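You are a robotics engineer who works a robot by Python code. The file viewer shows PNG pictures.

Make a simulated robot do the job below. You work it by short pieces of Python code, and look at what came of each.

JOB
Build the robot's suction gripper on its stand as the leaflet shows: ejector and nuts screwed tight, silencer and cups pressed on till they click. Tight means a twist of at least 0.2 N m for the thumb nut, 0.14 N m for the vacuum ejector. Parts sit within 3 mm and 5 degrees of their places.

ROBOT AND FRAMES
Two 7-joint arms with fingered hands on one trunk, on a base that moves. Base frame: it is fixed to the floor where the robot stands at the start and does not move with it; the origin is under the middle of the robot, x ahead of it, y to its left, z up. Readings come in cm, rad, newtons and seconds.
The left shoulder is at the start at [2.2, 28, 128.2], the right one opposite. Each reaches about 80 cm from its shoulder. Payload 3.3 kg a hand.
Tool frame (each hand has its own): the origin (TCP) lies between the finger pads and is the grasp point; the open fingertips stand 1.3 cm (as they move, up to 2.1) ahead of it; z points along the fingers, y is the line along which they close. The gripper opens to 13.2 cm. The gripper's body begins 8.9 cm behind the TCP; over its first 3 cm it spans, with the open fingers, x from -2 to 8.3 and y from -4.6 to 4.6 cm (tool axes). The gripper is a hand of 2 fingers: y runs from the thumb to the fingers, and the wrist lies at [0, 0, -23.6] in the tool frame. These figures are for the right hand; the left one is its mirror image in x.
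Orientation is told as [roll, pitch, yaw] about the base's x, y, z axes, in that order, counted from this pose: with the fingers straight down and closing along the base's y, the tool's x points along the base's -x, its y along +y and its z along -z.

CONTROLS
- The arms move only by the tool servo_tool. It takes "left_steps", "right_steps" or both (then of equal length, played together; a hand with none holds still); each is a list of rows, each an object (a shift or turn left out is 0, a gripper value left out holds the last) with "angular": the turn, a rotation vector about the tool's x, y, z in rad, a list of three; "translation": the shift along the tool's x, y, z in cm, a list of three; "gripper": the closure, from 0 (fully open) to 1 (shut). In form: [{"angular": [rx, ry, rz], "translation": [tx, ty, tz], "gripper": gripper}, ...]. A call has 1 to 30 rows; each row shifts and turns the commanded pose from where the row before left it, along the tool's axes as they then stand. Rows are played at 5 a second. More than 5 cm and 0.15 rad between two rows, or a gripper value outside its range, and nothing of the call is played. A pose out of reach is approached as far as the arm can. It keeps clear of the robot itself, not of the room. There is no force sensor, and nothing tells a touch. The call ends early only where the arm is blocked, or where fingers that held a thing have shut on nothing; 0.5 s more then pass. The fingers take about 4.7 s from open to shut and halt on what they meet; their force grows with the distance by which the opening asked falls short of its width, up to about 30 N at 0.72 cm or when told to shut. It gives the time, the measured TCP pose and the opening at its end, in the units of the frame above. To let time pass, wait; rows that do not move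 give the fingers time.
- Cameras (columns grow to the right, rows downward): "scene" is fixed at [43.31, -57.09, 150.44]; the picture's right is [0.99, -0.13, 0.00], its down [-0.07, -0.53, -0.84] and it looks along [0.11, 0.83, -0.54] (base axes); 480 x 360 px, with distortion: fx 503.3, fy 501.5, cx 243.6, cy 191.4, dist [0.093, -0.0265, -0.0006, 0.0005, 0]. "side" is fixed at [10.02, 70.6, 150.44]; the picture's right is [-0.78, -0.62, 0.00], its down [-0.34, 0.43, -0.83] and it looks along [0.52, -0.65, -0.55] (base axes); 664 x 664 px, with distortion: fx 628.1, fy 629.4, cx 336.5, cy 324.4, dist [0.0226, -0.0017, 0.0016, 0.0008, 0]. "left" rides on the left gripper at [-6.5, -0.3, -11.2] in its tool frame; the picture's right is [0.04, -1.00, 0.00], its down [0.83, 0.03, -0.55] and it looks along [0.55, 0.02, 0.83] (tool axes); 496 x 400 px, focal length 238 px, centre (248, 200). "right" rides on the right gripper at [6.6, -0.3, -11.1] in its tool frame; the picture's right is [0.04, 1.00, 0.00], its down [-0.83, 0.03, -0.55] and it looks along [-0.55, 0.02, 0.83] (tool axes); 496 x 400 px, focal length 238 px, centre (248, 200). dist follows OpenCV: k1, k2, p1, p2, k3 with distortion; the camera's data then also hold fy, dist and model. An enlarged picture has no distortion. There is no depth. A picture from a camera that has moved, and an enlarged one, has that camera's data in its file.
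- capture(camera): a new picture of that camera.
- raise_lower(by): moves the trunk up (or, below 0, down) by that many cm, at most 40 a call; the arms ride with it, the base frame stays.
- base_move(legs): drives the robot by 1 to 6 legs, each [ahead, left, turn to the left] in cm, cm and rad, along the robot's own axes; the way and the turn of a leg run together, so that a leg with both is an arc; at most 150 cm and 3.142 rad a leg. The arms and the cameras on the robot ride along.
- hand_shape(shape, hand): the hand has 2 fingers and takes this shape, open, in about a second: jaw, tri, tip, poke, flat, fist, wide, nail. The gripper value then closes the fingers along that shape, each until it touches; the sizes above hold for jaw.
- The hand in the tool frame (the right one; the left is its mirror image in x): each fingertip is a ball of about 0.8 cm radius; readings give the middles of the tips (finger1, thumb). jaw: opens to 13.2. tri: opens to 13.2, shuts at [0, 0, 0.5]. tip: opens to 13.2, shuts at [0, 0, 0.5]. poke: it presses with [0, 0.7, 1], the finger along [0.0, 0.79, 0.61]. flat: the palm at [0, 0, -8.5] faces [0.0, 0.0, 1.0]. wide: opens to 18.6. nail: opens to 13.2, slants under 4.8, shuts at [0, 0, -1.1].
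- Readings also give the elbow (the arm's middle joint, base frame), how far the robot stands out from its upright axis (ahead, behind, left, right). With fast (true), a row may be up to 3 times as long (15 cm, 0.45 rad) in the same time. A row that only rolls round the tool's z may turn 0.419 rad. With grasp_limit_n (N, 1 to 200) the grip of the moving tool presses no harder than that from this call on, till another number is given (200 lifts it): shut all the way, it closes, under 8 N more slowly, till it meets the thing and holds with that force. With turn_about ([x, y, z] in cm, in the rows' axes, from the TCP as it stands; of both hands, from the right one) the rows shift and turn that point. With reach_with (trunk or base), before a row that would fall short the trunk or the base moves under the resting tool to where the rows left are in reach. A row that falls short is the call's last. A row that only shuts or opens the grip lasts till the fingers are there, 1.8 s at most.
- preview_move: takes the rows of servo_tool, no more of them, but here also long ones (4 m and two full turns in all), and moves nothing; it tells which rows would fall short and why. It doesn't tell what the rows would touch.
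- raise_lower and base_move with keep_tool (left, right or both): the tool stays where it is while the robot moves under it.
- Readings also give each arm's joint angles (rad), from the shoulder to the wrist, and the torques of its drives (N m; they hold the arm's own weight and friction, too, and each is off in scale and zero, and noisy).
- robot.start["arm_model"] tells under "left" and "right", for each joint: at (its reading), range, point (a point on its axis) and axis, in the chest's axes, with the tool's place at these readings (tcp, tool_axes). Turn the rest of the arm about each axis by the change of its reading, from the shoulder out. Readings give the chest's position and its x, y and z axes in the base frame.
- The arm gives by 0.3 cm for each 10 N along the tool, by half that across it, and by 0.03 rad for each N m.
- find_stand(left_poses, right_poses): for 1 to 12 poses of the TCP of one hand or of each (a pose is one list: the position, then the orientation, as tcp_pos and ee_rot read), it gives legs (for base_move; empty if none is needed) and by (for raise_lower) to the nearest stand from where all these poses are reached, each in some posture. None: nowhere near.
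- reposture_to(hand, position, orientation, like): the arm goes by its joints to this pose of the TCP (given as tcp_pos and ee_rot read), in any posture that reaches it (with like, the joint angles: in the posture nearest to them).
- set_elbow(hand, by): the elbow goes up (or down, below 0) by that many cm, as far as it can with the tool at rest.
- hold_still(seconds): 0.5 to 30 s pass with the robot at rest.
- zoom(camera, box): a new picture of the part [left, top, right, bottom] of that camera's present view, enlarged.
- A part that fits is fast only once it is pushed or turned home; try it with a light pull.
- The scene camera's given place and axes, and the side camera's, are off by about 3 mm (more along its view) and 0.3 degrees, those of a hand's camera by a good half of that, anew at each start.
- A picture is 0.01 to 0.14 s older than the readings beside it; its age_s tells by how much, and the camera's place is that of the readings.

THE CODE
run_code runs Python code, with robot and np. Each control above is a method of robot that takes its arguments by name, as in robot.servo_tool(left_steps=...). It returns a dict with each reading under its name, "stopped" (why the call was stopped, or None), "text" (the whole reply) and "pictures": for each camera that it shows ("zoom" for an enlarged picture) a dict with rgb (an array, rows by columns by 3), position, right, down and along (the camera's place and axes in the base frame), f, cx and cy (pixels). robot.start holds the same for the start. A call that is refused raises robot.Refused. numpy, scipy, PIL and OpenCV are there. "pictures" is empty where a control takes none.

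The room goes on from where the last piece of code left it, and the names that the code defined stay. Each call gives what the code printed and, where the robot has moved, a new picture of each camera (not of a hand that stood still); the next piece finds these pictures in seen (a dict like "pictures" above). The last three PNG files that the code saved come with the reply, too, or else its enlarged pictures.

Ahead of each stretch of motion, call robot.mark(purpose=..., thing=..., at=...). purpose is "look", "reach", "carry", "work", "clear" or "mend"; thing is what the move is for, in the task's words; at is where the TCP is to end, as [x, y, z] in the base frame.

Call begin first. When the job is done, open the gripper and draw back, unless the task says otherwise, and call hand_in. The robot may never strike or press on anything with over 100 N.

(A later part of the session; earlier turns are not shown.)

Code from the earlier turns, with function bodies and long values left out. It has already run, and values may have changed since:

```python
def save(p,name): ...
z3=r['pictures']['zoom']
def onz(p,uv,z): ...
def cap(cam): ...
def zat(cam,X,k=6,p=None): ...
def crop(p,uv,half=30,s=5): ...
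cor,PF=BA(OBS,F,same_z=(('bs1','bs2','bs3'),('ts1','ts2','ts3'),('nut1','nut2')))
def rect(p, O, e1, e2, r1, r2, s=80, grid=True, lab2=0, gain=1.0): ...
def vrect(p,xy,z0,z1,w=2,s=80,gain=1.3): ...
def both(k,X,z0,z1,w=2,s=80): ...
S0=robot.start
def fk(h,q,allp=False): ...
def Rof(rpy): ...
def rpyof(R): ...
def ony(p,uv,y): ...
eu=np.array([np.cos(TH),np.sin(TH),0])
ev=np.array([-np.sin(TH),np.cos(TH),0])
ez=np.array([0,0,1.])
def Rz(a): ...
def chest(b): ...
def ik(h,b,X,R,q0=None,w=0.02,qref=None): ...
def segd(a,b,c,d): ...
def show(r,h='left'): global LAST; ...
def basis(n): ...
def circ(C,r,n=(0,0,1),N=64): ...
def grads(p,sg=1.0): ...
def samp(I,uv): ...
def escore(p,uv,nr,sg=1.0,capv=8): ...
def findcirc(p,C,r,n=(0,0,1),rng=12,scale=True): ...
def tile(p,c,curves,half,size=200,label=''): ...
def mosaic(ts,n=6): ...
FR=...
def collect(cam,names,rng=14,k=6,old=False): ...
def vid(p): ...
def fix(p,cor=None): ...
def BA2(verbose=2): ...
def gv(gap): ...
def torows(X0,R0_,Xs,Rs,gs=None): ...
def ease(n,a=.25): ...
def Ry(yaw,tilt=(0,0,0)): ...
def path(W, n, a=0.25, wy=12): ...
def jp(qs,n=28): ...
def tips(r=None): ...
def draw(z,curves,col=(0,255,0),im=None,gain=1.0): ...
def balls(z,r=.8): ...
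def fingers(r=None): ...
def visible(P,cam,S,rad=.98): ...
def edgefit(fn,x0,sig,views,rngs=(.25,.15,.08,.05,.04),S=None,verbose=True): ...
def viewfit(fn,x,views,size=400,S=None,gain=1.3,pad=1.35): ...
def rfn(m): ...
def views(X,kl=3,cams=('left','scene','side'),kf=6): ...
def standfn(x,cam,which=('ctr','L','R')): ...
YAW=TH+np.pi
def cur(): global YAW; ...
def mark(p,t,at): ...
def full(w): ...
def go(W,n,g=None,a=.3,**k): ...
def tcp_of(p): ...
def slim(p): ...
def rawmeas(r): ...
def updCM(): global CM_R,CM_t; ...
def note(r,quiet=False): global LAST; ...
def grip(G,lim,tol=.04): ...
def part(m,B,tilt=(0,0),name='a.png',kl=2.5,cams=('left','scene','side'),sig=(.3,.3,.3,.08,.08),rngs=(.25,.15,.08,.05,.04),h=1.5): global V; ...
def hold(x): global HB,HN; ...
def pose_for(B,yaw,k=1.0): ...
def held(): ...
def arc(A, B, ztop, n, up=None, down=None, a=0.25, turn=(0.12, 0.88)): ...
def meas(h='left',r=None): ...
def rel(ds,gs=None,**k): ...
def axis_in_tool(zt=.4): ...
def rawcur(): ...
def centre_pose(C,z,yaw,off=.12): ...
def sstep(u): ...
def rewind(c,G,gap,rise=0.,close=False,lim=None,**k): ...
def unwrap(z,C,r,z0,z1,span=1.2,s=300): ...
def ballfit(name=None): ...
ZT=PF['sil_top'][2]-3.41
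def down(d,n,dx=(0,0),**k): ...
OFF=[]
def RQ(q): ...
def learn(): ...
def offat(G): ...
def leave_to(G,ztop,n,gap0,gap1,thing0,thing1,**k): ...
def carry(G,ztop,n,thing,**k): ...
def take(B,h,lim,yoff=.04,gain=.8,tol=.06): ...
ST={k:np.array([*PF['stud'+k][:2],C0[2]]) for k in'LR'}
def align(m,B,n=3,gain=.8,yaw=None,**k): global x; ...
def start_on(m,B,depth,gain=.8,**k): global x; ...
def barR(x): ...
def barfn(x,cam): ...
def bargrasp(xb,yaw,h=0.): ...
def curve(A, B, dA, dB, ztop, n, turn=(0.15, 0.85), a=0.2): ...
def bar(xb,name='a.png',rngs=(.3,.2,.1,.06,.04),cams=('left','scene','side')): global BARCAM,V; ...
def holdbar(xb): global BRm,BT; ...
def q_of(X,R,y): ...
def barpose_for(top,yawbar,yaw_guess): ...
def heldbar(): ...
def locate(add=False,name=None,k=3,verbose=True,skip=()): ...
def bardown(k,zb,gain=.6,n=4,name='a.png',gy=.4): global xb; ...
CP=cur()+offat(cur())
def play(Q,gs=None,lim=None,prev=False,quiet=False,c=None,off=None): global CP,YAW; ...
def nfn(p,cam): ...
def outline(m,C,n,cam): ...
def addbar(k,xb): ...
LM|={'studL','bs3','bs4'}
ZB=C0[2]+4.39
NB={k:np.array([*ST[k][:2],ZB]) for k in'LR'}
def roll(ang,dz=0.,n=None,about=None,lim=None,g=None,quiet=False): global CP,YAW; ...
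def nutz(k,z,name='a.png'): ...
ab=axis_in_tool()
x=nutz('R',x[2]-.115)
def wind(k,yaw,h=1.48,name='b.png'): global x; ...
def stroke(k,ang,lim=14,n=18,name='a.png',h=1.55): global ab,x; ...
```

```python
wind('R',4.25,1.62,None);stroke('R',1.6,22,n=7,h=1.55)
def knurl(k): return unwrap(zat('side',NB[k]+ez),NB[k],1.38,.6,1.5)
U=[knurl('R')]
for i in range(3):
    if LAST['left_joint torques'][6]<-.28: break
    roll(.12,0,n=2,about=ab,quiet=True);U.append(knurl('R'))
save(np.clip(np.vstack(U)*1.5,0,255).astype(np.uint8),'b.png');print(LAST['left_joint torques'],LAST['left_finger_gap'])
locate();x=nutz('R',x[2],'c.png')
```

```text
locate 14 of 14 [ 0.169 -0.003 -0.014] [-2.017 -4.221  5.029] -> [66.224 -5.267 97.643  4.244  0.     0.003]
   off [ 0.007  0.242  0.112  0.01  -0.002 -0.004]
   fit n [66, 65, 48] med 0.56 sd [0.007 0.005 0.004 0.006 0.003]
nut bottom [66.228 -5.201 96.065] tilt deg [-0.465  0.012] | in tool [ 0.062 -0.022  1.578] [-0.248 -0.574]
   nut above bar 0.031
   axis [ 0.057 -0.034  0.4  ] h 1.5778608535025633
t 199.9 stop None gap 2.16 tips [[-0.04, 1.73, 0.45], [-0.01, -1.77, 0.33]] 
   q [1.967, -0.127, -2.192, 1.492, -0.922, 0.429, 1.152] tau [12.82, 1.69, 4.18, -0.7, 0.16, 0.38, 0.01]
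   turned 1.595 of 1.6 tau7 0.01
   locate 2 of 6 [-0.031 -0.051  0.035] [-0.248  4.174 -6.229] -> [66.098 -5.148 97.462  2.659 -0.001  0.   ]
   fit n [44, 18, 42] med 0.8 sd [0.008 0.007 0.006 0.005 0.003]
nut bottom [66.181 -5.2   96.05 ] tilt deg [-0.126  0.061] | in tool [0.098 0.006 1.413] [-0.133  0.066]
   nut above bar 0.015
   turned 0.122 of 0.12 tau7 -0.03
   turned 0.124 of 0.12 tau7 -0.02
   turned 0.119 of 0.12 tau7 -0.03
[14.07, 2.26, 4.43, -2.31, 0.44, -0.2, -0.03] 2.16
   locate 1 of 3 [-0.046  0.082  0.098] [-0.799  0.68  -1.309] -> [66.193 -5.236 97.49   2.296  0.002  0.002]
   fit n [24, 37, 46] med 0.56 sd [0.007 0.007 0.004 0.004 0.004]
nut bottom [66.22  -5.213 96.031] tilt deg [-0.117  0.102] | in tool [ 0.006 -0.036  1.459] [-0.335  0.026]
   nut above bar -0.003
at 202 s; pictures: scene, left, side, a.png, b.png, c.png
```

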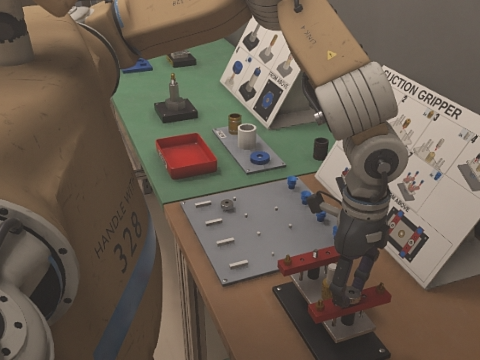

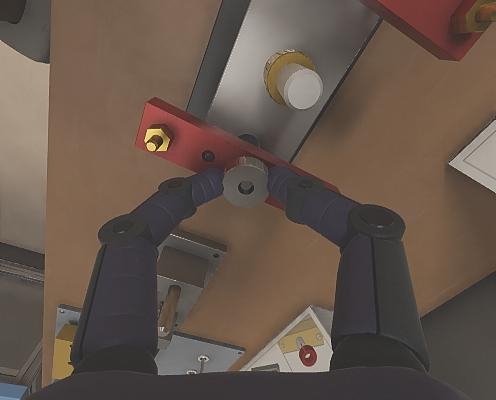

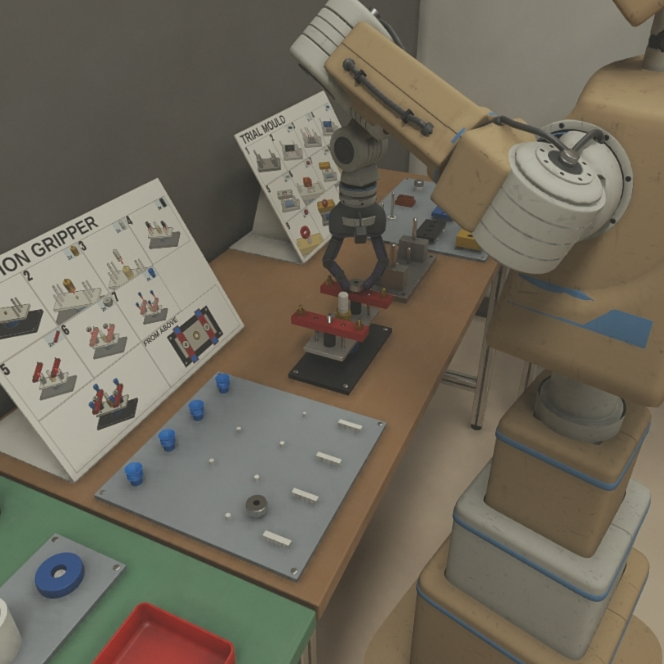

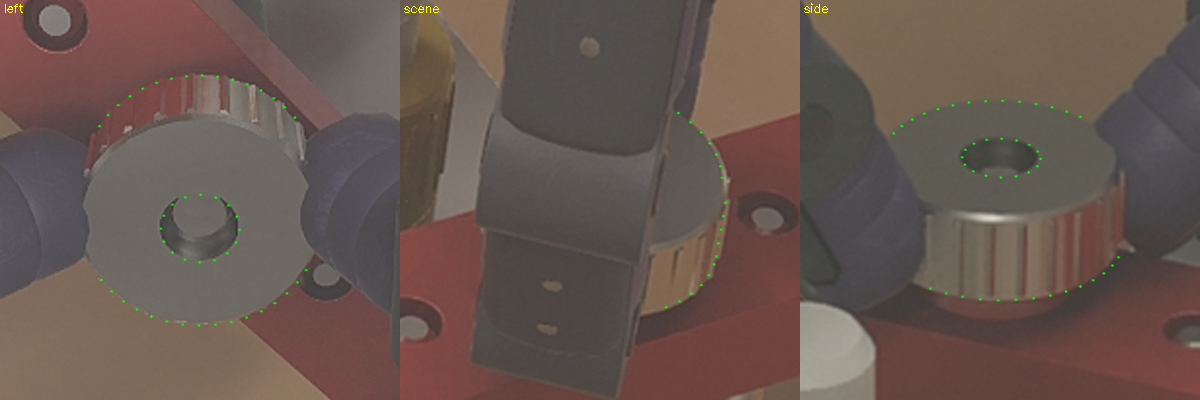

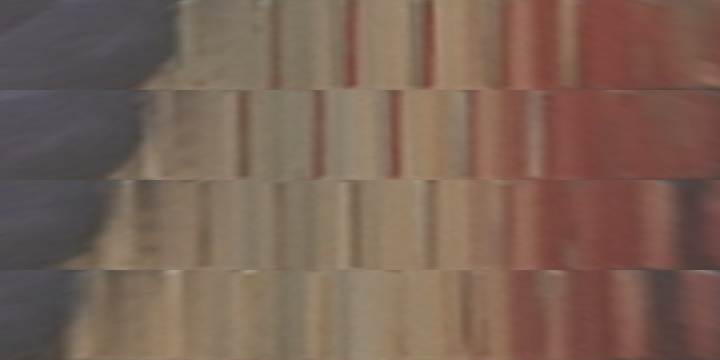

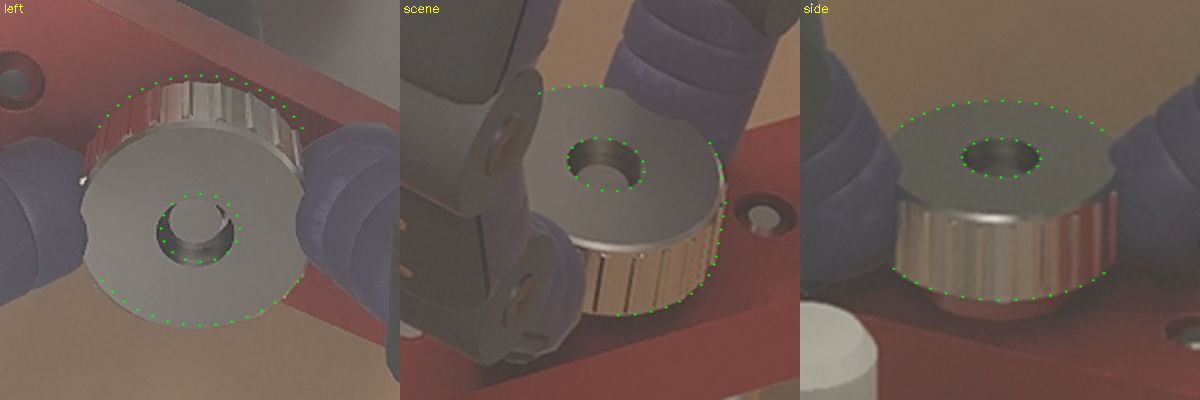

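```python
def tighten(k,target=-.28,maxang=1.3):
    U=[knurl(k)];tot=0
    while LAST['left_joint torques'][6]>target and tot<maxang:
        a=.25 if LAST['left_joint torques'][6]>-.09 else .12
        roll(a,a*.015,n=2,about=ab,quiet=True);tot+=a;U.append(knurl(k))
    save(np.clip(np.vstack(U)*1.5,0,255).astype(np.uint8),'b.png');print(tot,LAST['left_joint torques'],LAST['left_finger_gap'])
tighten('R')
locate();x=nutz('R',x[2],'c.png')
```

```text
turned 0.255 of 0.25 tau7 0.01
   turned 0.246 of 0.25 tau7 -0.06
   turned 0.255 of 0.25 tau7 -0.11
   turned 0.113 of 0.12 tau7 -0.13
   turned 0.124 of 0.12 tau7 -0.12
   turned 0.117 of 0.12 tau7 -0.18
   turned 0.113 of 0.12 tau7 -0.25
   turned 0.124 of 0.12 tau7 -0.29
1.35 [12.85, 1.25, 3.69, -0.36, 0.09, 0.48, -0.29] 2.16
   locate 2 of 6 [-0.153  0.038  0.034] [-0.399  0.462 -4.994] -> [66.192 -5.147 97.396  0.953  0.002  0.004]
   fit n [43, 43, 22] med 0.62 sd [0.006 0.005 0.004 0.003 0.003]
nut bottom [66.204 -5.206 96.003] tilt deg [-0.011  0.019] | in tool [ 0.041 -0.05   1.392] [0.019 0.255]
   nut above bar -0.031
at 208 s; pictures: scene, left, side, b.png, c.png
```

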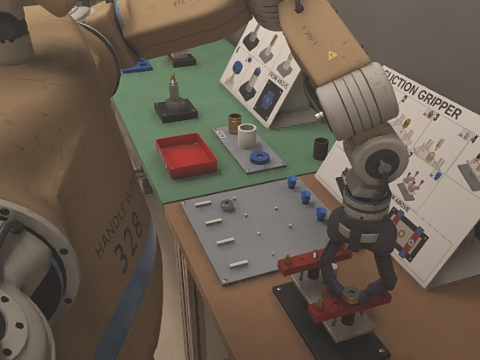

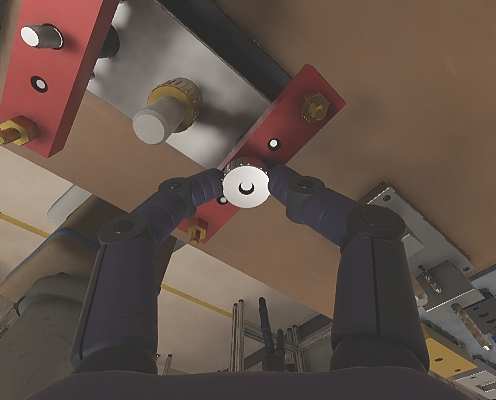

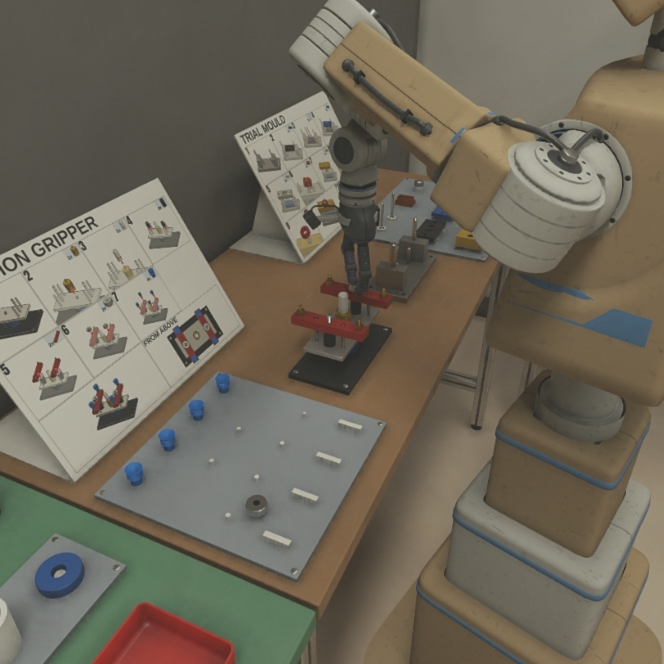

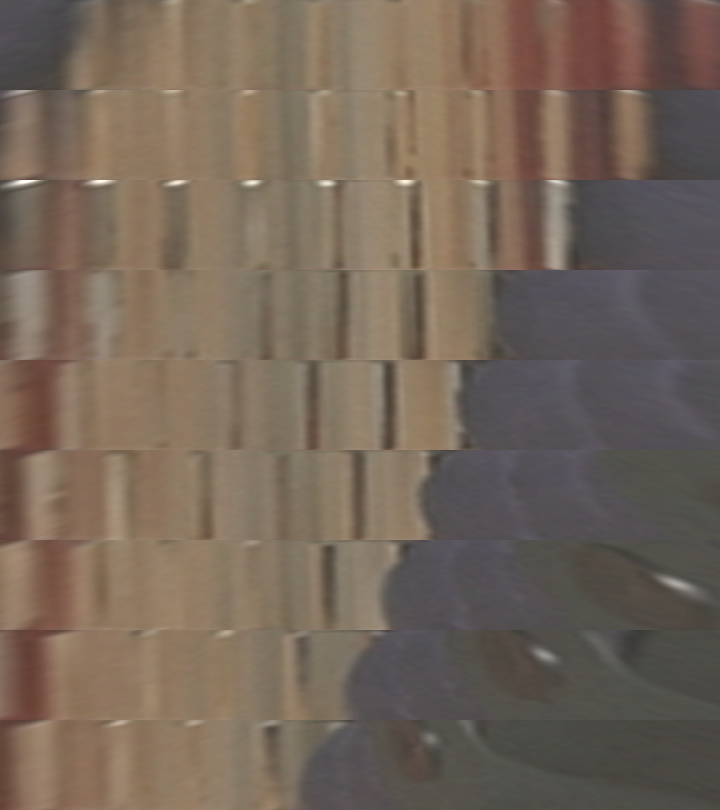

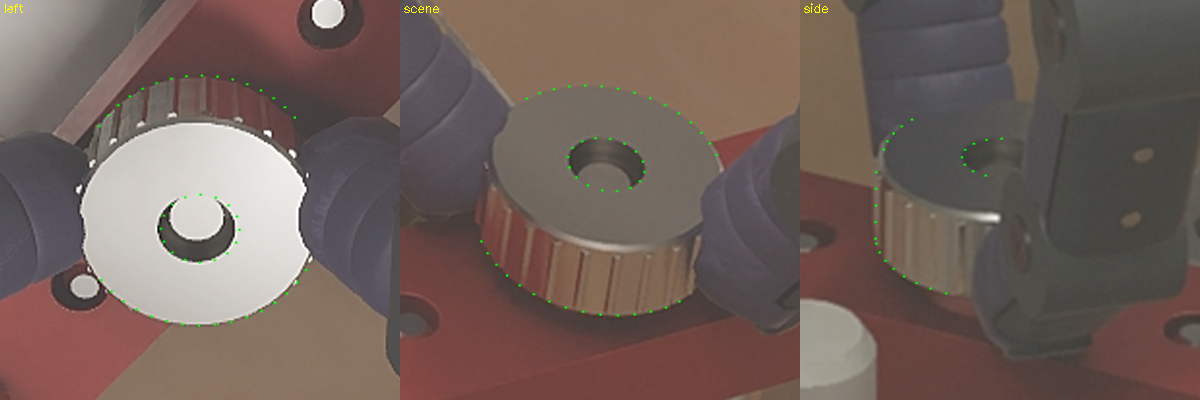

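```python
def knurl(k,cam='scene'): return unwrap(zat(cam,NB[k]+ez),NB[k],1.38,.6,1.5)
U=[knurl('R')]
for i in range(3):
    roll(.13,0,n=2,about=ab,quiet=True);U.append(knurl('R'));print(LAST['left_joint torques'],LAST['left_finger_gap'])
    if LAST['left_joint torques'][6]<-.40: break
save(np.clip(np.vstack(U)*1.8,0,255).astype(np.uint8),'b.png')
```

```text
turned 0.134 of 0.13 tau7 -0.1
[11.98, 0.18, 6.55, -0.45, 1.26, 1.1, -0.1] 2.12
   turned 0.127 of 0.13 tau7 -0.2
[10.9, 0.28, 6.9, 0.37, 1.34, 1.38, -0.2] 2.07
   turned 0.131 of 0.13 tau7 -0.11
[10.14, -1.15, 8.52, 2.23, 2.36, 2.54, -0.11] 2.04
at 210 s; pictures: scene, left, side, b.png
```

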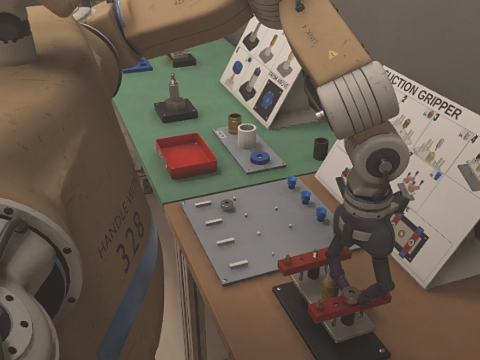

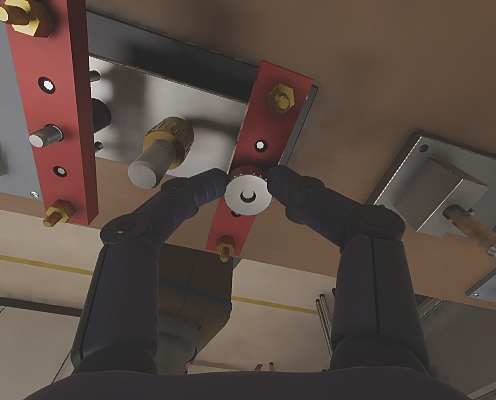

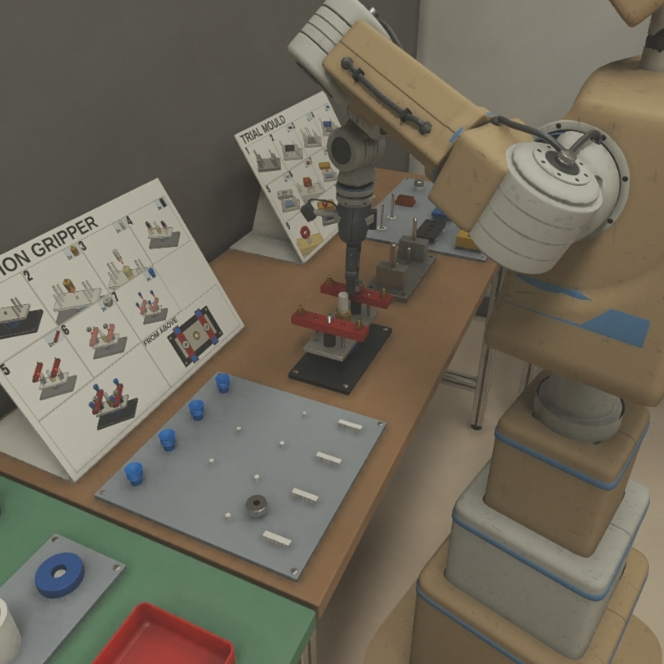

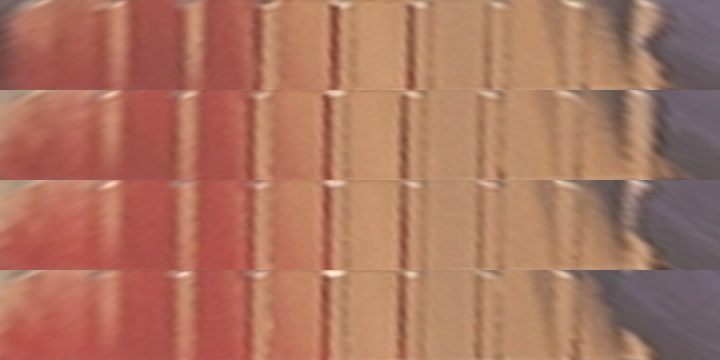

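```python
sd=dict(S0['pictures']['side'],cam='side')
for uv in[(295,524),(260,409),(319,341)]: P_=onz(fix(z3),uv,87.55);print(P_@eu,P_@ev)
print(PF['nut2']@eu,PF['nut2']@ev)
B=np.array([*PF['nut2'][:2],ZT]);G=centre_pose(B,ZT+1.6,3.3,.03)
c=cur();mark('clear','thumb nut',c);play([c],[gv(3.3)],quiet=True);locate(False);print(LAST['left_finger_gap'],LAST['left_joint torques'])
Q=curve(cur(),G,ez,ez,(102,97.5),30,turn=(.14,.96));print(Q[:,:4].T)
mark('reach','thumb nut',G)
play(Q,[gv(3.3) if i<8 else gv(3.9) for i in range(30)],off=offat(G));locate(name='b.png');learn()
xn=part('nut',NB['R'],h=1,name='c.png',cams=('scene','side'));print(xn[:3]-NB['R'])
x=part('nut',B,h=1,sig=(.3,.3,.3,.003,.003))
```

```text
61.290052769233434 23.32900810914836
68.3852990261944 16.429403544386368
68.33655335066432 9.407905705582127
58.54855776375531 20.84159109337679
   locate 5 of 9 [ 0.074  0.026 -0.024] [0.563 0.237 0.316] -> [66.223 -5.139 97.495  0.55  -0.005 -0.002]
3.41 [13.56, 2.72, 4.02, -1.48, 0.06, -0.14, 0.06]
[[ 66.223  66.223  66.22   66.115  65.677  64.984  64.224  63.464  62.704  61.944  61.184  60.424  59.664  58.905  58.145  57.385  56.625  55.865  55.105
   54.345  53.586  52.828  52.126  51.75   51.733  51.733  51.733  51.733  51.733  51.733]
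 [ -5.139  -5.139  -5.131  -4.844  -3.646  -1.752   0.325   2.402   4.479   6.555   8.632  10.708  12.785  14.861  16.938  19.015  21.091  23.168  25.244
   27.321  29.398  31.469  33.385  34.414  34.461  34.461  34.461  34.461  34.461  34.461]
 [ 97.681  98.237  99.163 100.411 101.421 101.605 101.379 101.143 100.907 100.671 100.435 100.199  99.963  99.727  99.491  99.255  99.019  98.783  98.547
   98.311  98.075  97.803  96.971  95.106  93.07   91.402  90.105  89.178  88.623  88.437]
 [  0.55    0.55    0.55    0.55    0.559   0.596   0.661   0.755   0.877   1.017   1.156   1.296   1.436   1.576   1.715   1.855   1.995   2.135   2.274
    2.414   2.554   2.694   2.833   2.973   3.095   3.188   3.254   3.291   3.3     3.3  ]]
t 218.1 stop None gap 3.81 tips [[-0.02, 2.7, 0.48], [-0.08, -2.77, 0.49]] 
   q [1.717, 1.367, -2.178, 2.08, -1.136, -0.199, 0.817] tau [6.34, -1.63, 4.83, 0.64, 0.21, -0.11, 0.06]
   aim [51.733 34.461 88.437  3.3    0.     0.   ]
   locate 2 of 2 [ 0.136 -0.024  0.029] [0.535 0.619 0.641] -> [51.731 34.437 88.166  3.297 -0.001  0.001]
   off [-0.006  0.138  0.371  0.004  0.004 -0.001]
   fit n [63, 16] med 0.41 sd [0.01  0.013 0.009 0.008 0.007]
nut bottom [66.2   -5.21  96.021] tilt deg [0.245 0.101] | in tool [ 8.161 41.411 -7.833] [ 0.216 -0.024]
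[-0.018 -0.003 -0.013]
   fit n [68, 36, 63] med 0.45 sd [0.009 0.005 0.005 0.007 0.003]
nut bottom [51.769 34.434 86.831] tilt deg [-0.822 -0.084] | in tool [0.038 0.008 1.335] [-0.866 -0.006]
at 218 s; pictures: scene, left, side, b.png, c.png, a.png
```

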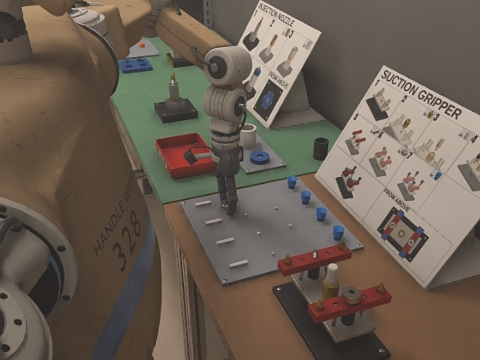

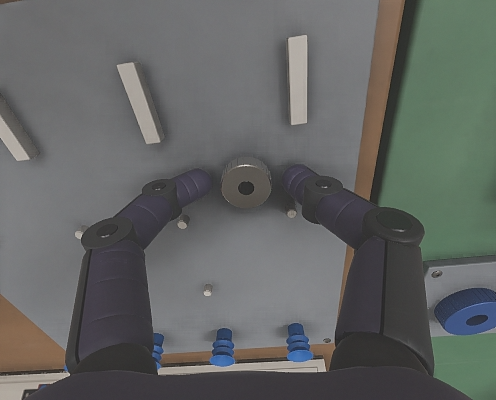

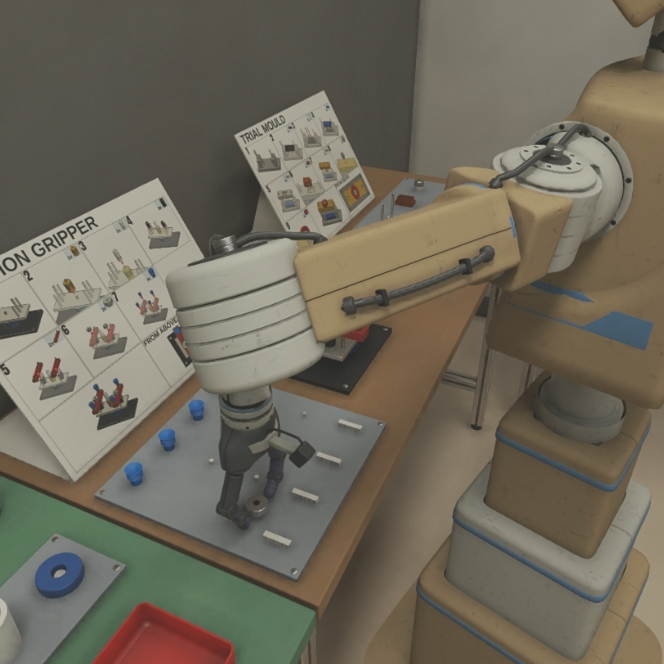

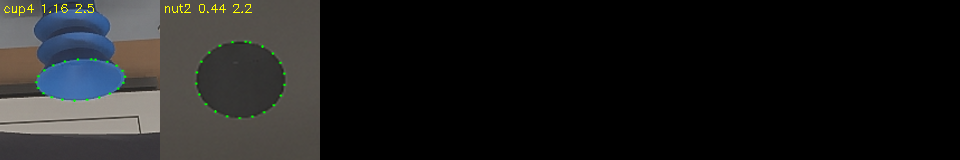

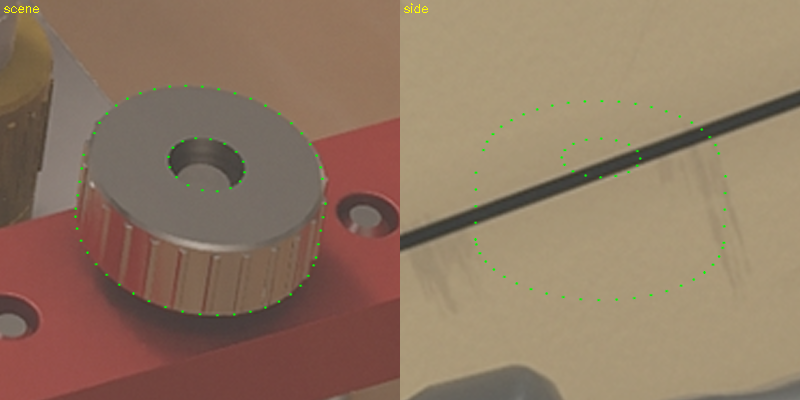

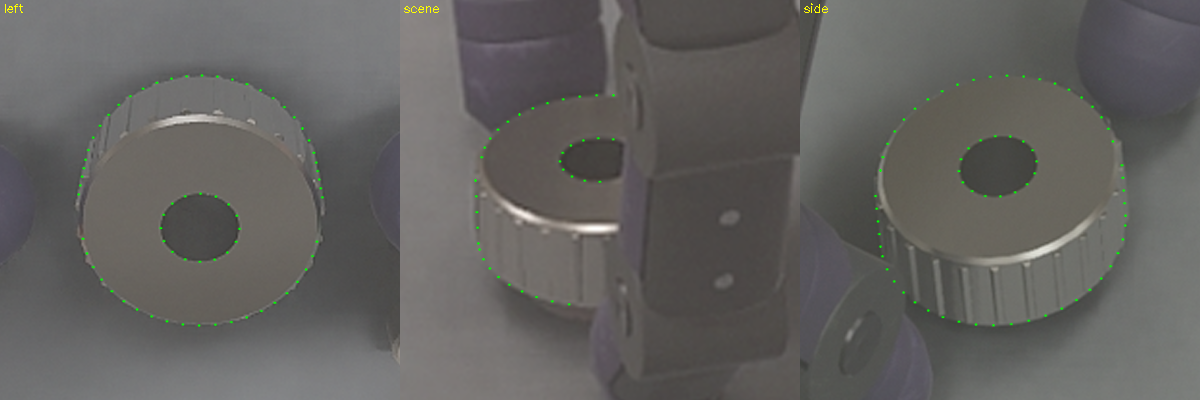

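```python
LM-={'nut2','studL'};PF['nutR']=NB['R']+[-.008,0,1.57];FR['nutR']=.435;LM|={'nutR'}
take([*PF['nut2'][:2],ZT],1.52,12,.03)
x=part('nut',x[:3],h=1,name='b.png');hold(x)
assert 2.0<LAST['left_finger_gap']<2.8 and np.abs(x[3:]).max()<.07
G=pose_for(ST['L']+[0,0,5.7+.45],4.42,0.)
Q=curve(cur(),G,ez,ez,(95.5,101.8),21,turn=(.15,.85))
mark('carry','thumb nut',G);play(Q,off=offat(G));locate(name='c.png');learn()
x=part('nut',*held(),h=1);print(x[:3]-ST['L'])
```

```text
take: off in tool [ 0.005 -0.024 -0.191]
t 219.4 stop None gap 2.39 tips [[-0.01, 1.83, 0.43], [0.01, -1.92, 0.43]] 
   q [1.721, 1.368, -2.176, 2.084, -1.143, -0.197, 0.819] tau [6.44, -1.53, 4.86, 0.96, 0.07, -0.08, 0.02]
   aim [51.732 34.457 88.319  3.297 -0.001  0.001]
   locate 2 of 2 [ 0.01  -0.064 -0.007] [ 0.784  0.091 -0.143] -> [51.826 34.378 88.297  3.299 -0.     0.002]
   fit n [49, 26, 43] med 0.83 sd [0.013 0.019 0.009 0.011 0.014]
nut bottom [51.828 34.374 86.912] tilt deg [-3.802  3.419] | in tool [0.004 0.004 1.385] [-3.324 -3.973]
t 224.7 stop None gap 2.31 tips [[-0.04, 1.77, 0.52], [0.01, -1.92, 0.43]] 
   q [1.871, 0.316, -1.925, 1.854, -1.237, 0.194, 2.801] tau [12.92, 0.62, 5.37, -0.42, 0.1, -0.03, 0.01]
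   aim [63.599  5.271 99.179  4.42   0.     0.   ]
   locate 8 of 10 [0.092 0.019 0.011] [-2.282  0.526  1.551] -> [63.482  5.291 98.896  4.42  -0.003  0.001]
   off [ 0.11   0.194  0.318  0.003  0.004 -0.001]
   fit n [49, 48, 44] med 0.47 sd [0.01  0.007 0.004 0.006 0.005]
nut bottom [63.424  5.261 97.538] tilt deg [-0.379 -0.185] | in tool [-0.041 -0.047  1.358] [-0.488 -0.328]
[-0.179 -0.013  5.894]
at 225 s; pictures: scene, left, side, b.png, c.png, a.png
```

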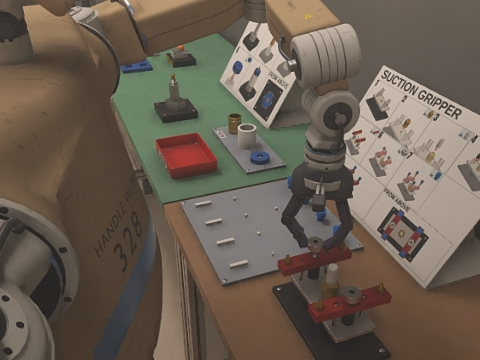

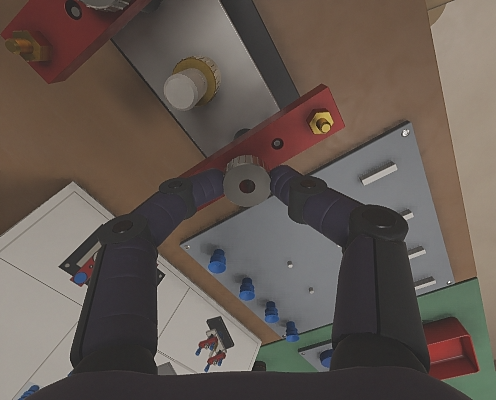

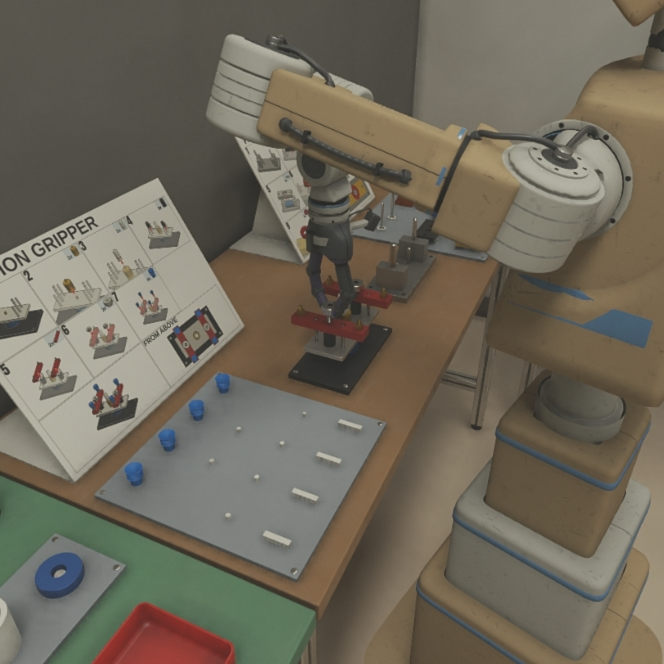

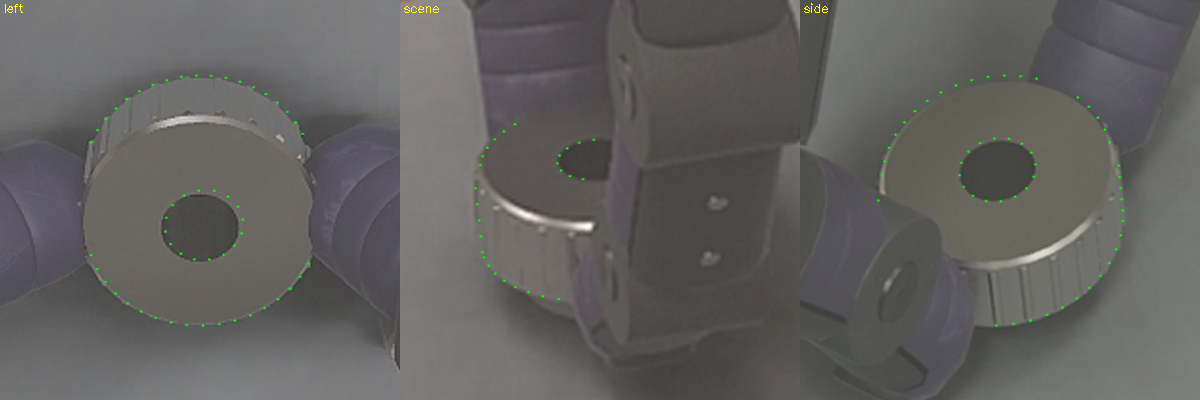

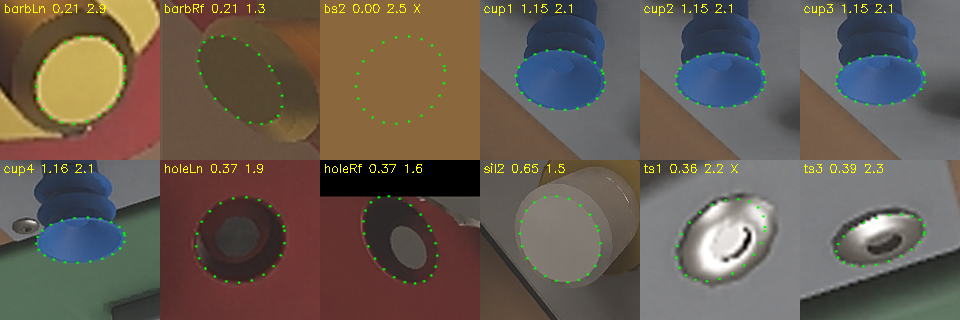

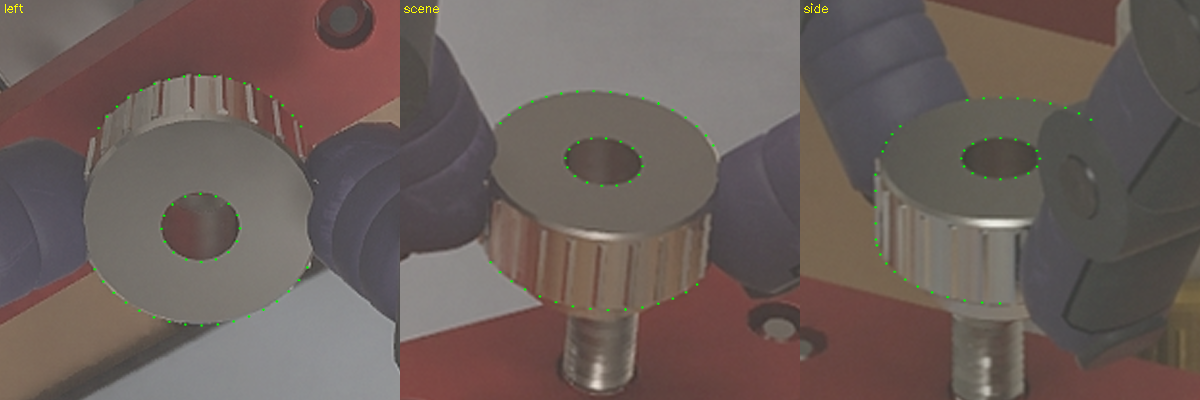

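```python
OFF[:]=OFF[-2:]
def start_on(m,B,depth,gain=.8,**k):
    global x
    hold(x);d=gain*(np.array(B)-x[:3])[:2];z0=x[2]
    rel([[*d,0],[*d,-depth*.15],[*d,-depth*.55],[*d,-depth]]);locate();x=part(m,*held(),**k);print('  d',x[:3]-B,'lag',x[2]-(z0-depth));return x[2]-(z0-depth)
lag=start_on('nut',ST['L'],.6,.85,h=1,name='b.png')
if lag<.13 and np.abs(x[3:]).max()<.04:
    hold(x);d=x[2]-(ZB+.5-.15);down(d,3,.6*(ST['L']-x[:3])[:2]);locate()
    x=part('nut',*held(),h=1);print(x[:3]-NB['L'])
```

```text
t 225.9 stop None gap 2.31 tips [[-0.04, 1.77, 0.52], [0.01, -1.92, 0.43]] 
   q [1.861, 0.311, -1.932, 1.836, -1.232, 0.187, 2.787] tau [12.92, -0.2, 5.64, -0.24, 0.08, -0.14, 0.04]
   aim [63.635  5.302 98.296  4.42  -0.003  0.001]
   locate 8 of 10 [ 0.008 -0.002  0.095] [-1.517 -0.201  0.986] -> [63.718  5.352 98.513  4.419 -0.005  0.002]
   fit n [46, 45, 41] med 0.44 sd [0.011 0.007 0.004 0.007 0.005]
nut bottom [63.662  5.304 97.103] tilt deg [0.122 1.306] | in tool [-0.054 -0.038  1.411] [ 0.989 -0.3  ]
  d [0.059 0.031 5.458] lag 0.16452793410272193
at 226 s; pictures: scene, left, side, b.png
```

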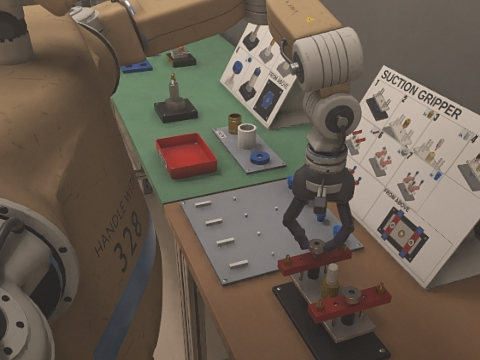

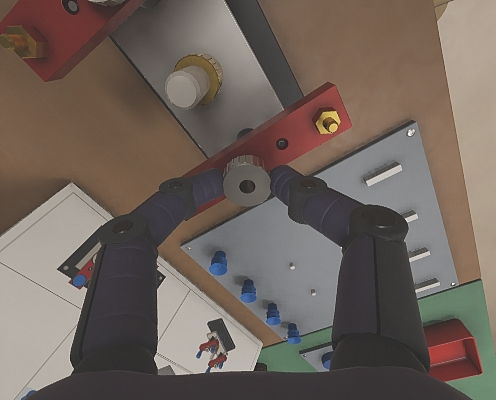

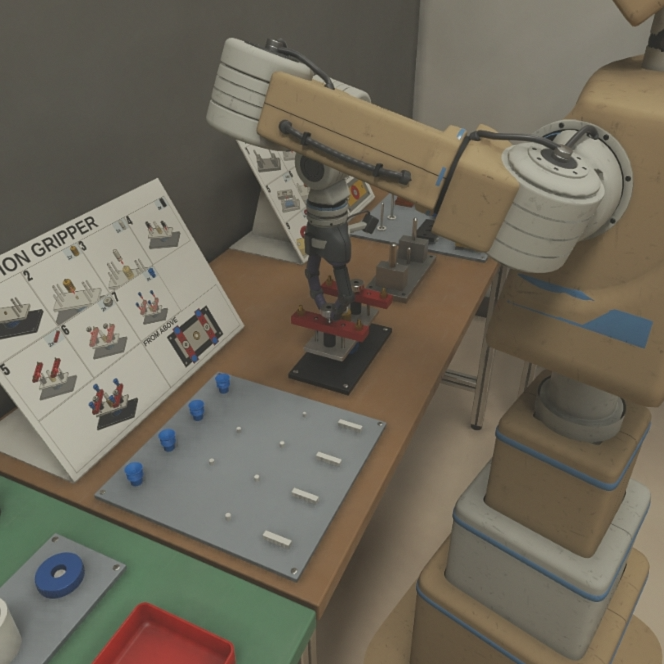

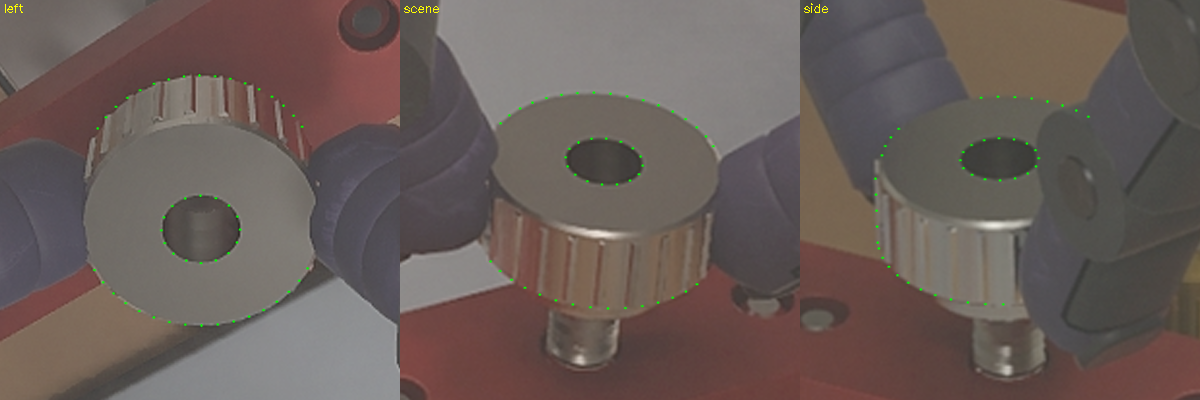

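```python
learn();hold(x);d=x[2]-(ZB+.5-.13);down(d,4,.8*(ST['L']-x[:3])[:2]);locate()
x=part('nut',*held(),h=1);print(x[:3]-NB['L'],CP-cur())
```

```text
off [ 0.027  0.144  0.1    0.004  0.006 -0.002]
t 227.0 stop None gap 2.28 tips [[-0.04, 1.77, 0.52], [-0.01, -1.95, 0.33]] 
   q [1.845, 0.309, -1.937, 1.834, -1.227, 0.171, 2.787] tau [11.84, 0.13, 4.51, -0.55, 0.22, -0.1, -0.02]
   aim [63.67   5.328 97.815  4.419 -0.005  0.002]
   locate 7 of 10 [-0.035  0.087  0.052] [-0.939 -1.551  1.849] -> [63.626  5.319 97.856  4.42  -0.004  0.002]
   fit n [49, 49, 43] med 0.44 sd [0.008 0.006 0.003 0.006 0.004]
nut bottom [63.605  5.281 96.529] tilt deg [-0.206 -0.032] | in tool [-0.037 -0.008  1.328] [-0.321 -0.227]
[0.002 0.008 0.494] [ 0.072  0.152  0.059  0.003  0.005 -0.001]
at 227 s; pictures: scene, left, side, a.png
```

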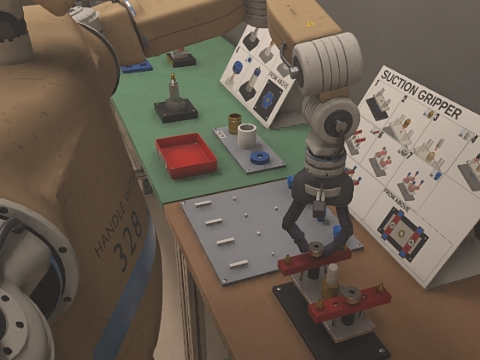

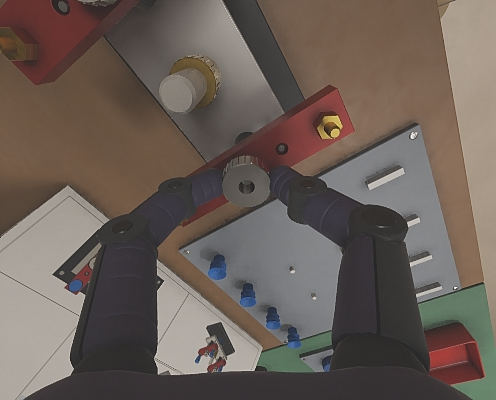

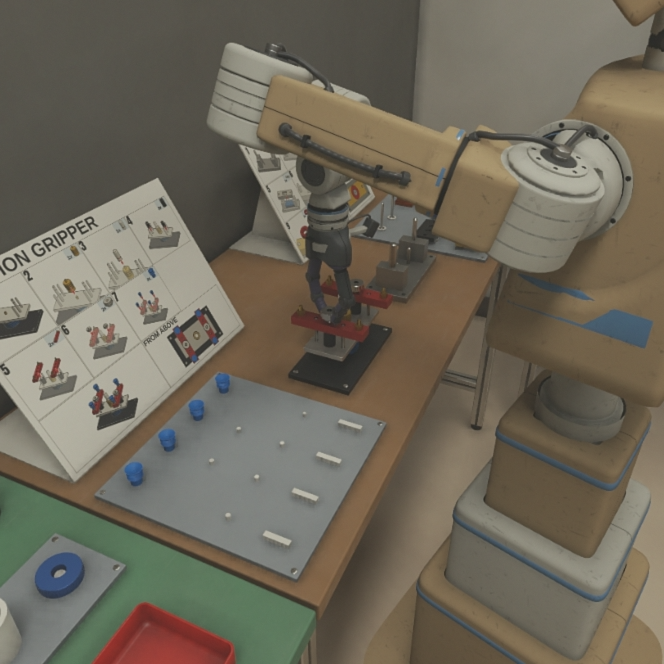

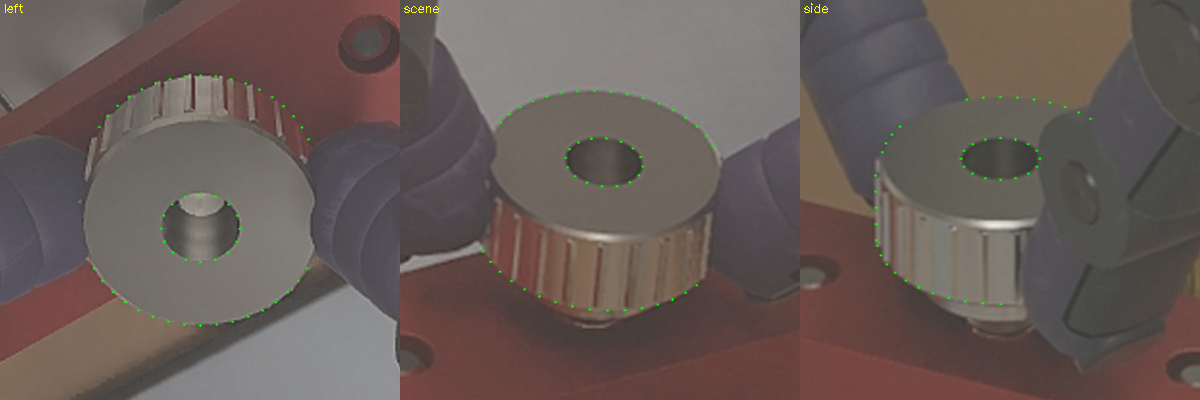

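```python
hold(x);ab=axis_in_tool();print(ab)
mark('work','thumb nut',[*ST['L'][:2],ZB+1.5])
roll(5.85,.08,n=18,about=ab);locate()
x=nutz('L',x[2]-.115,'c.png')
assert abs(x[2]-ZB-.38)<.03
wind('L',4.43,1.55);stroke('L',5.9)
```

```text
[-0.042 -0.011  0.4  ]
t 231.0 stop None gap 2.34 tips [[-0.04, 1.77, 0.52], [-0.01, -1.95, 0.33]] 
   q [2.066, 0.182, -2.286, 1.88, -0.853, 0.283, -2.941] tau [10.8, 0.14, 3.03, -0.43, 0.33, 0.19, -0.01]
   turned 5.846 of 5.85 tau7 -0.01
   locate 6 of 6 [-0.055  0.051  0.091] [ -0.752   6.61  -11.204] -> [63.6    5.318 97.696 -1.413  0.002  0.001]
   fit n [49, 49, 49] med 0.45 sd [0.005 0.004 0.003 0.003 0.002]
nut bottom [63.598  5.282 96.412] tilt deg [-0.055  0.001] | in tool [-0.038 -0.007  1.284] [ 0.142 -0.07 ]
   nut above bar 0.378
   locate 7 of 7 [ 0.147  0.03  -0.043] [  0.122 -10.955   9.219] -> [63.653  5.296 97.907  4.419  0.007 -0.003]
   off [ 0.016  0.145  0.257  0.014 -0.002  0.002]
   fit n [62, 66, 53] med 0.46 sd [0.004 0.004 0.003 0.003 0.003]
nut bottom [63.6    5.287 96.413] tilt deg [-0.003 -0.069] | in tool [-0.034 -0.049  1.494] [0.337 0.056]
   nut above bar 0.379
   axis [-0.028 -0.048  0.4  ] h 1.4940614528449634
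t 241.4 stop None gap 2.24 tips [[0.04, 1.86, 0.39], [0.05, -1.79, 0.37]] 
   q [2.079, 0.166, -2.311, 1.878, -0.827, 0.295, -2.978] tau [13.97, 1.07, 3.43, -2.27, -0.14, -0.59, -0.01]
   turned 5.901 of 5.9 tau7 -0.01
   locate 6 of 6 [-0.116  0.069  0.067] [  0.197   5.837 -12.377] -> [63.534  5.309 97.661 -1.456  0.006  0.003]
   fit n [49, 45, 47] med 0.45 sd [0.005 0.004 0.003 0.003 0.002]
nut bottom [63.595  5.275 96.293] tilt deg [-0.048 -0.018] | in tool [-0.05   0.059  1.368] [ 0.344 -0.165]
   nut above bar 0.259
at 241 s; pictures: scene, left, side, c.png, b.png, a.png
```

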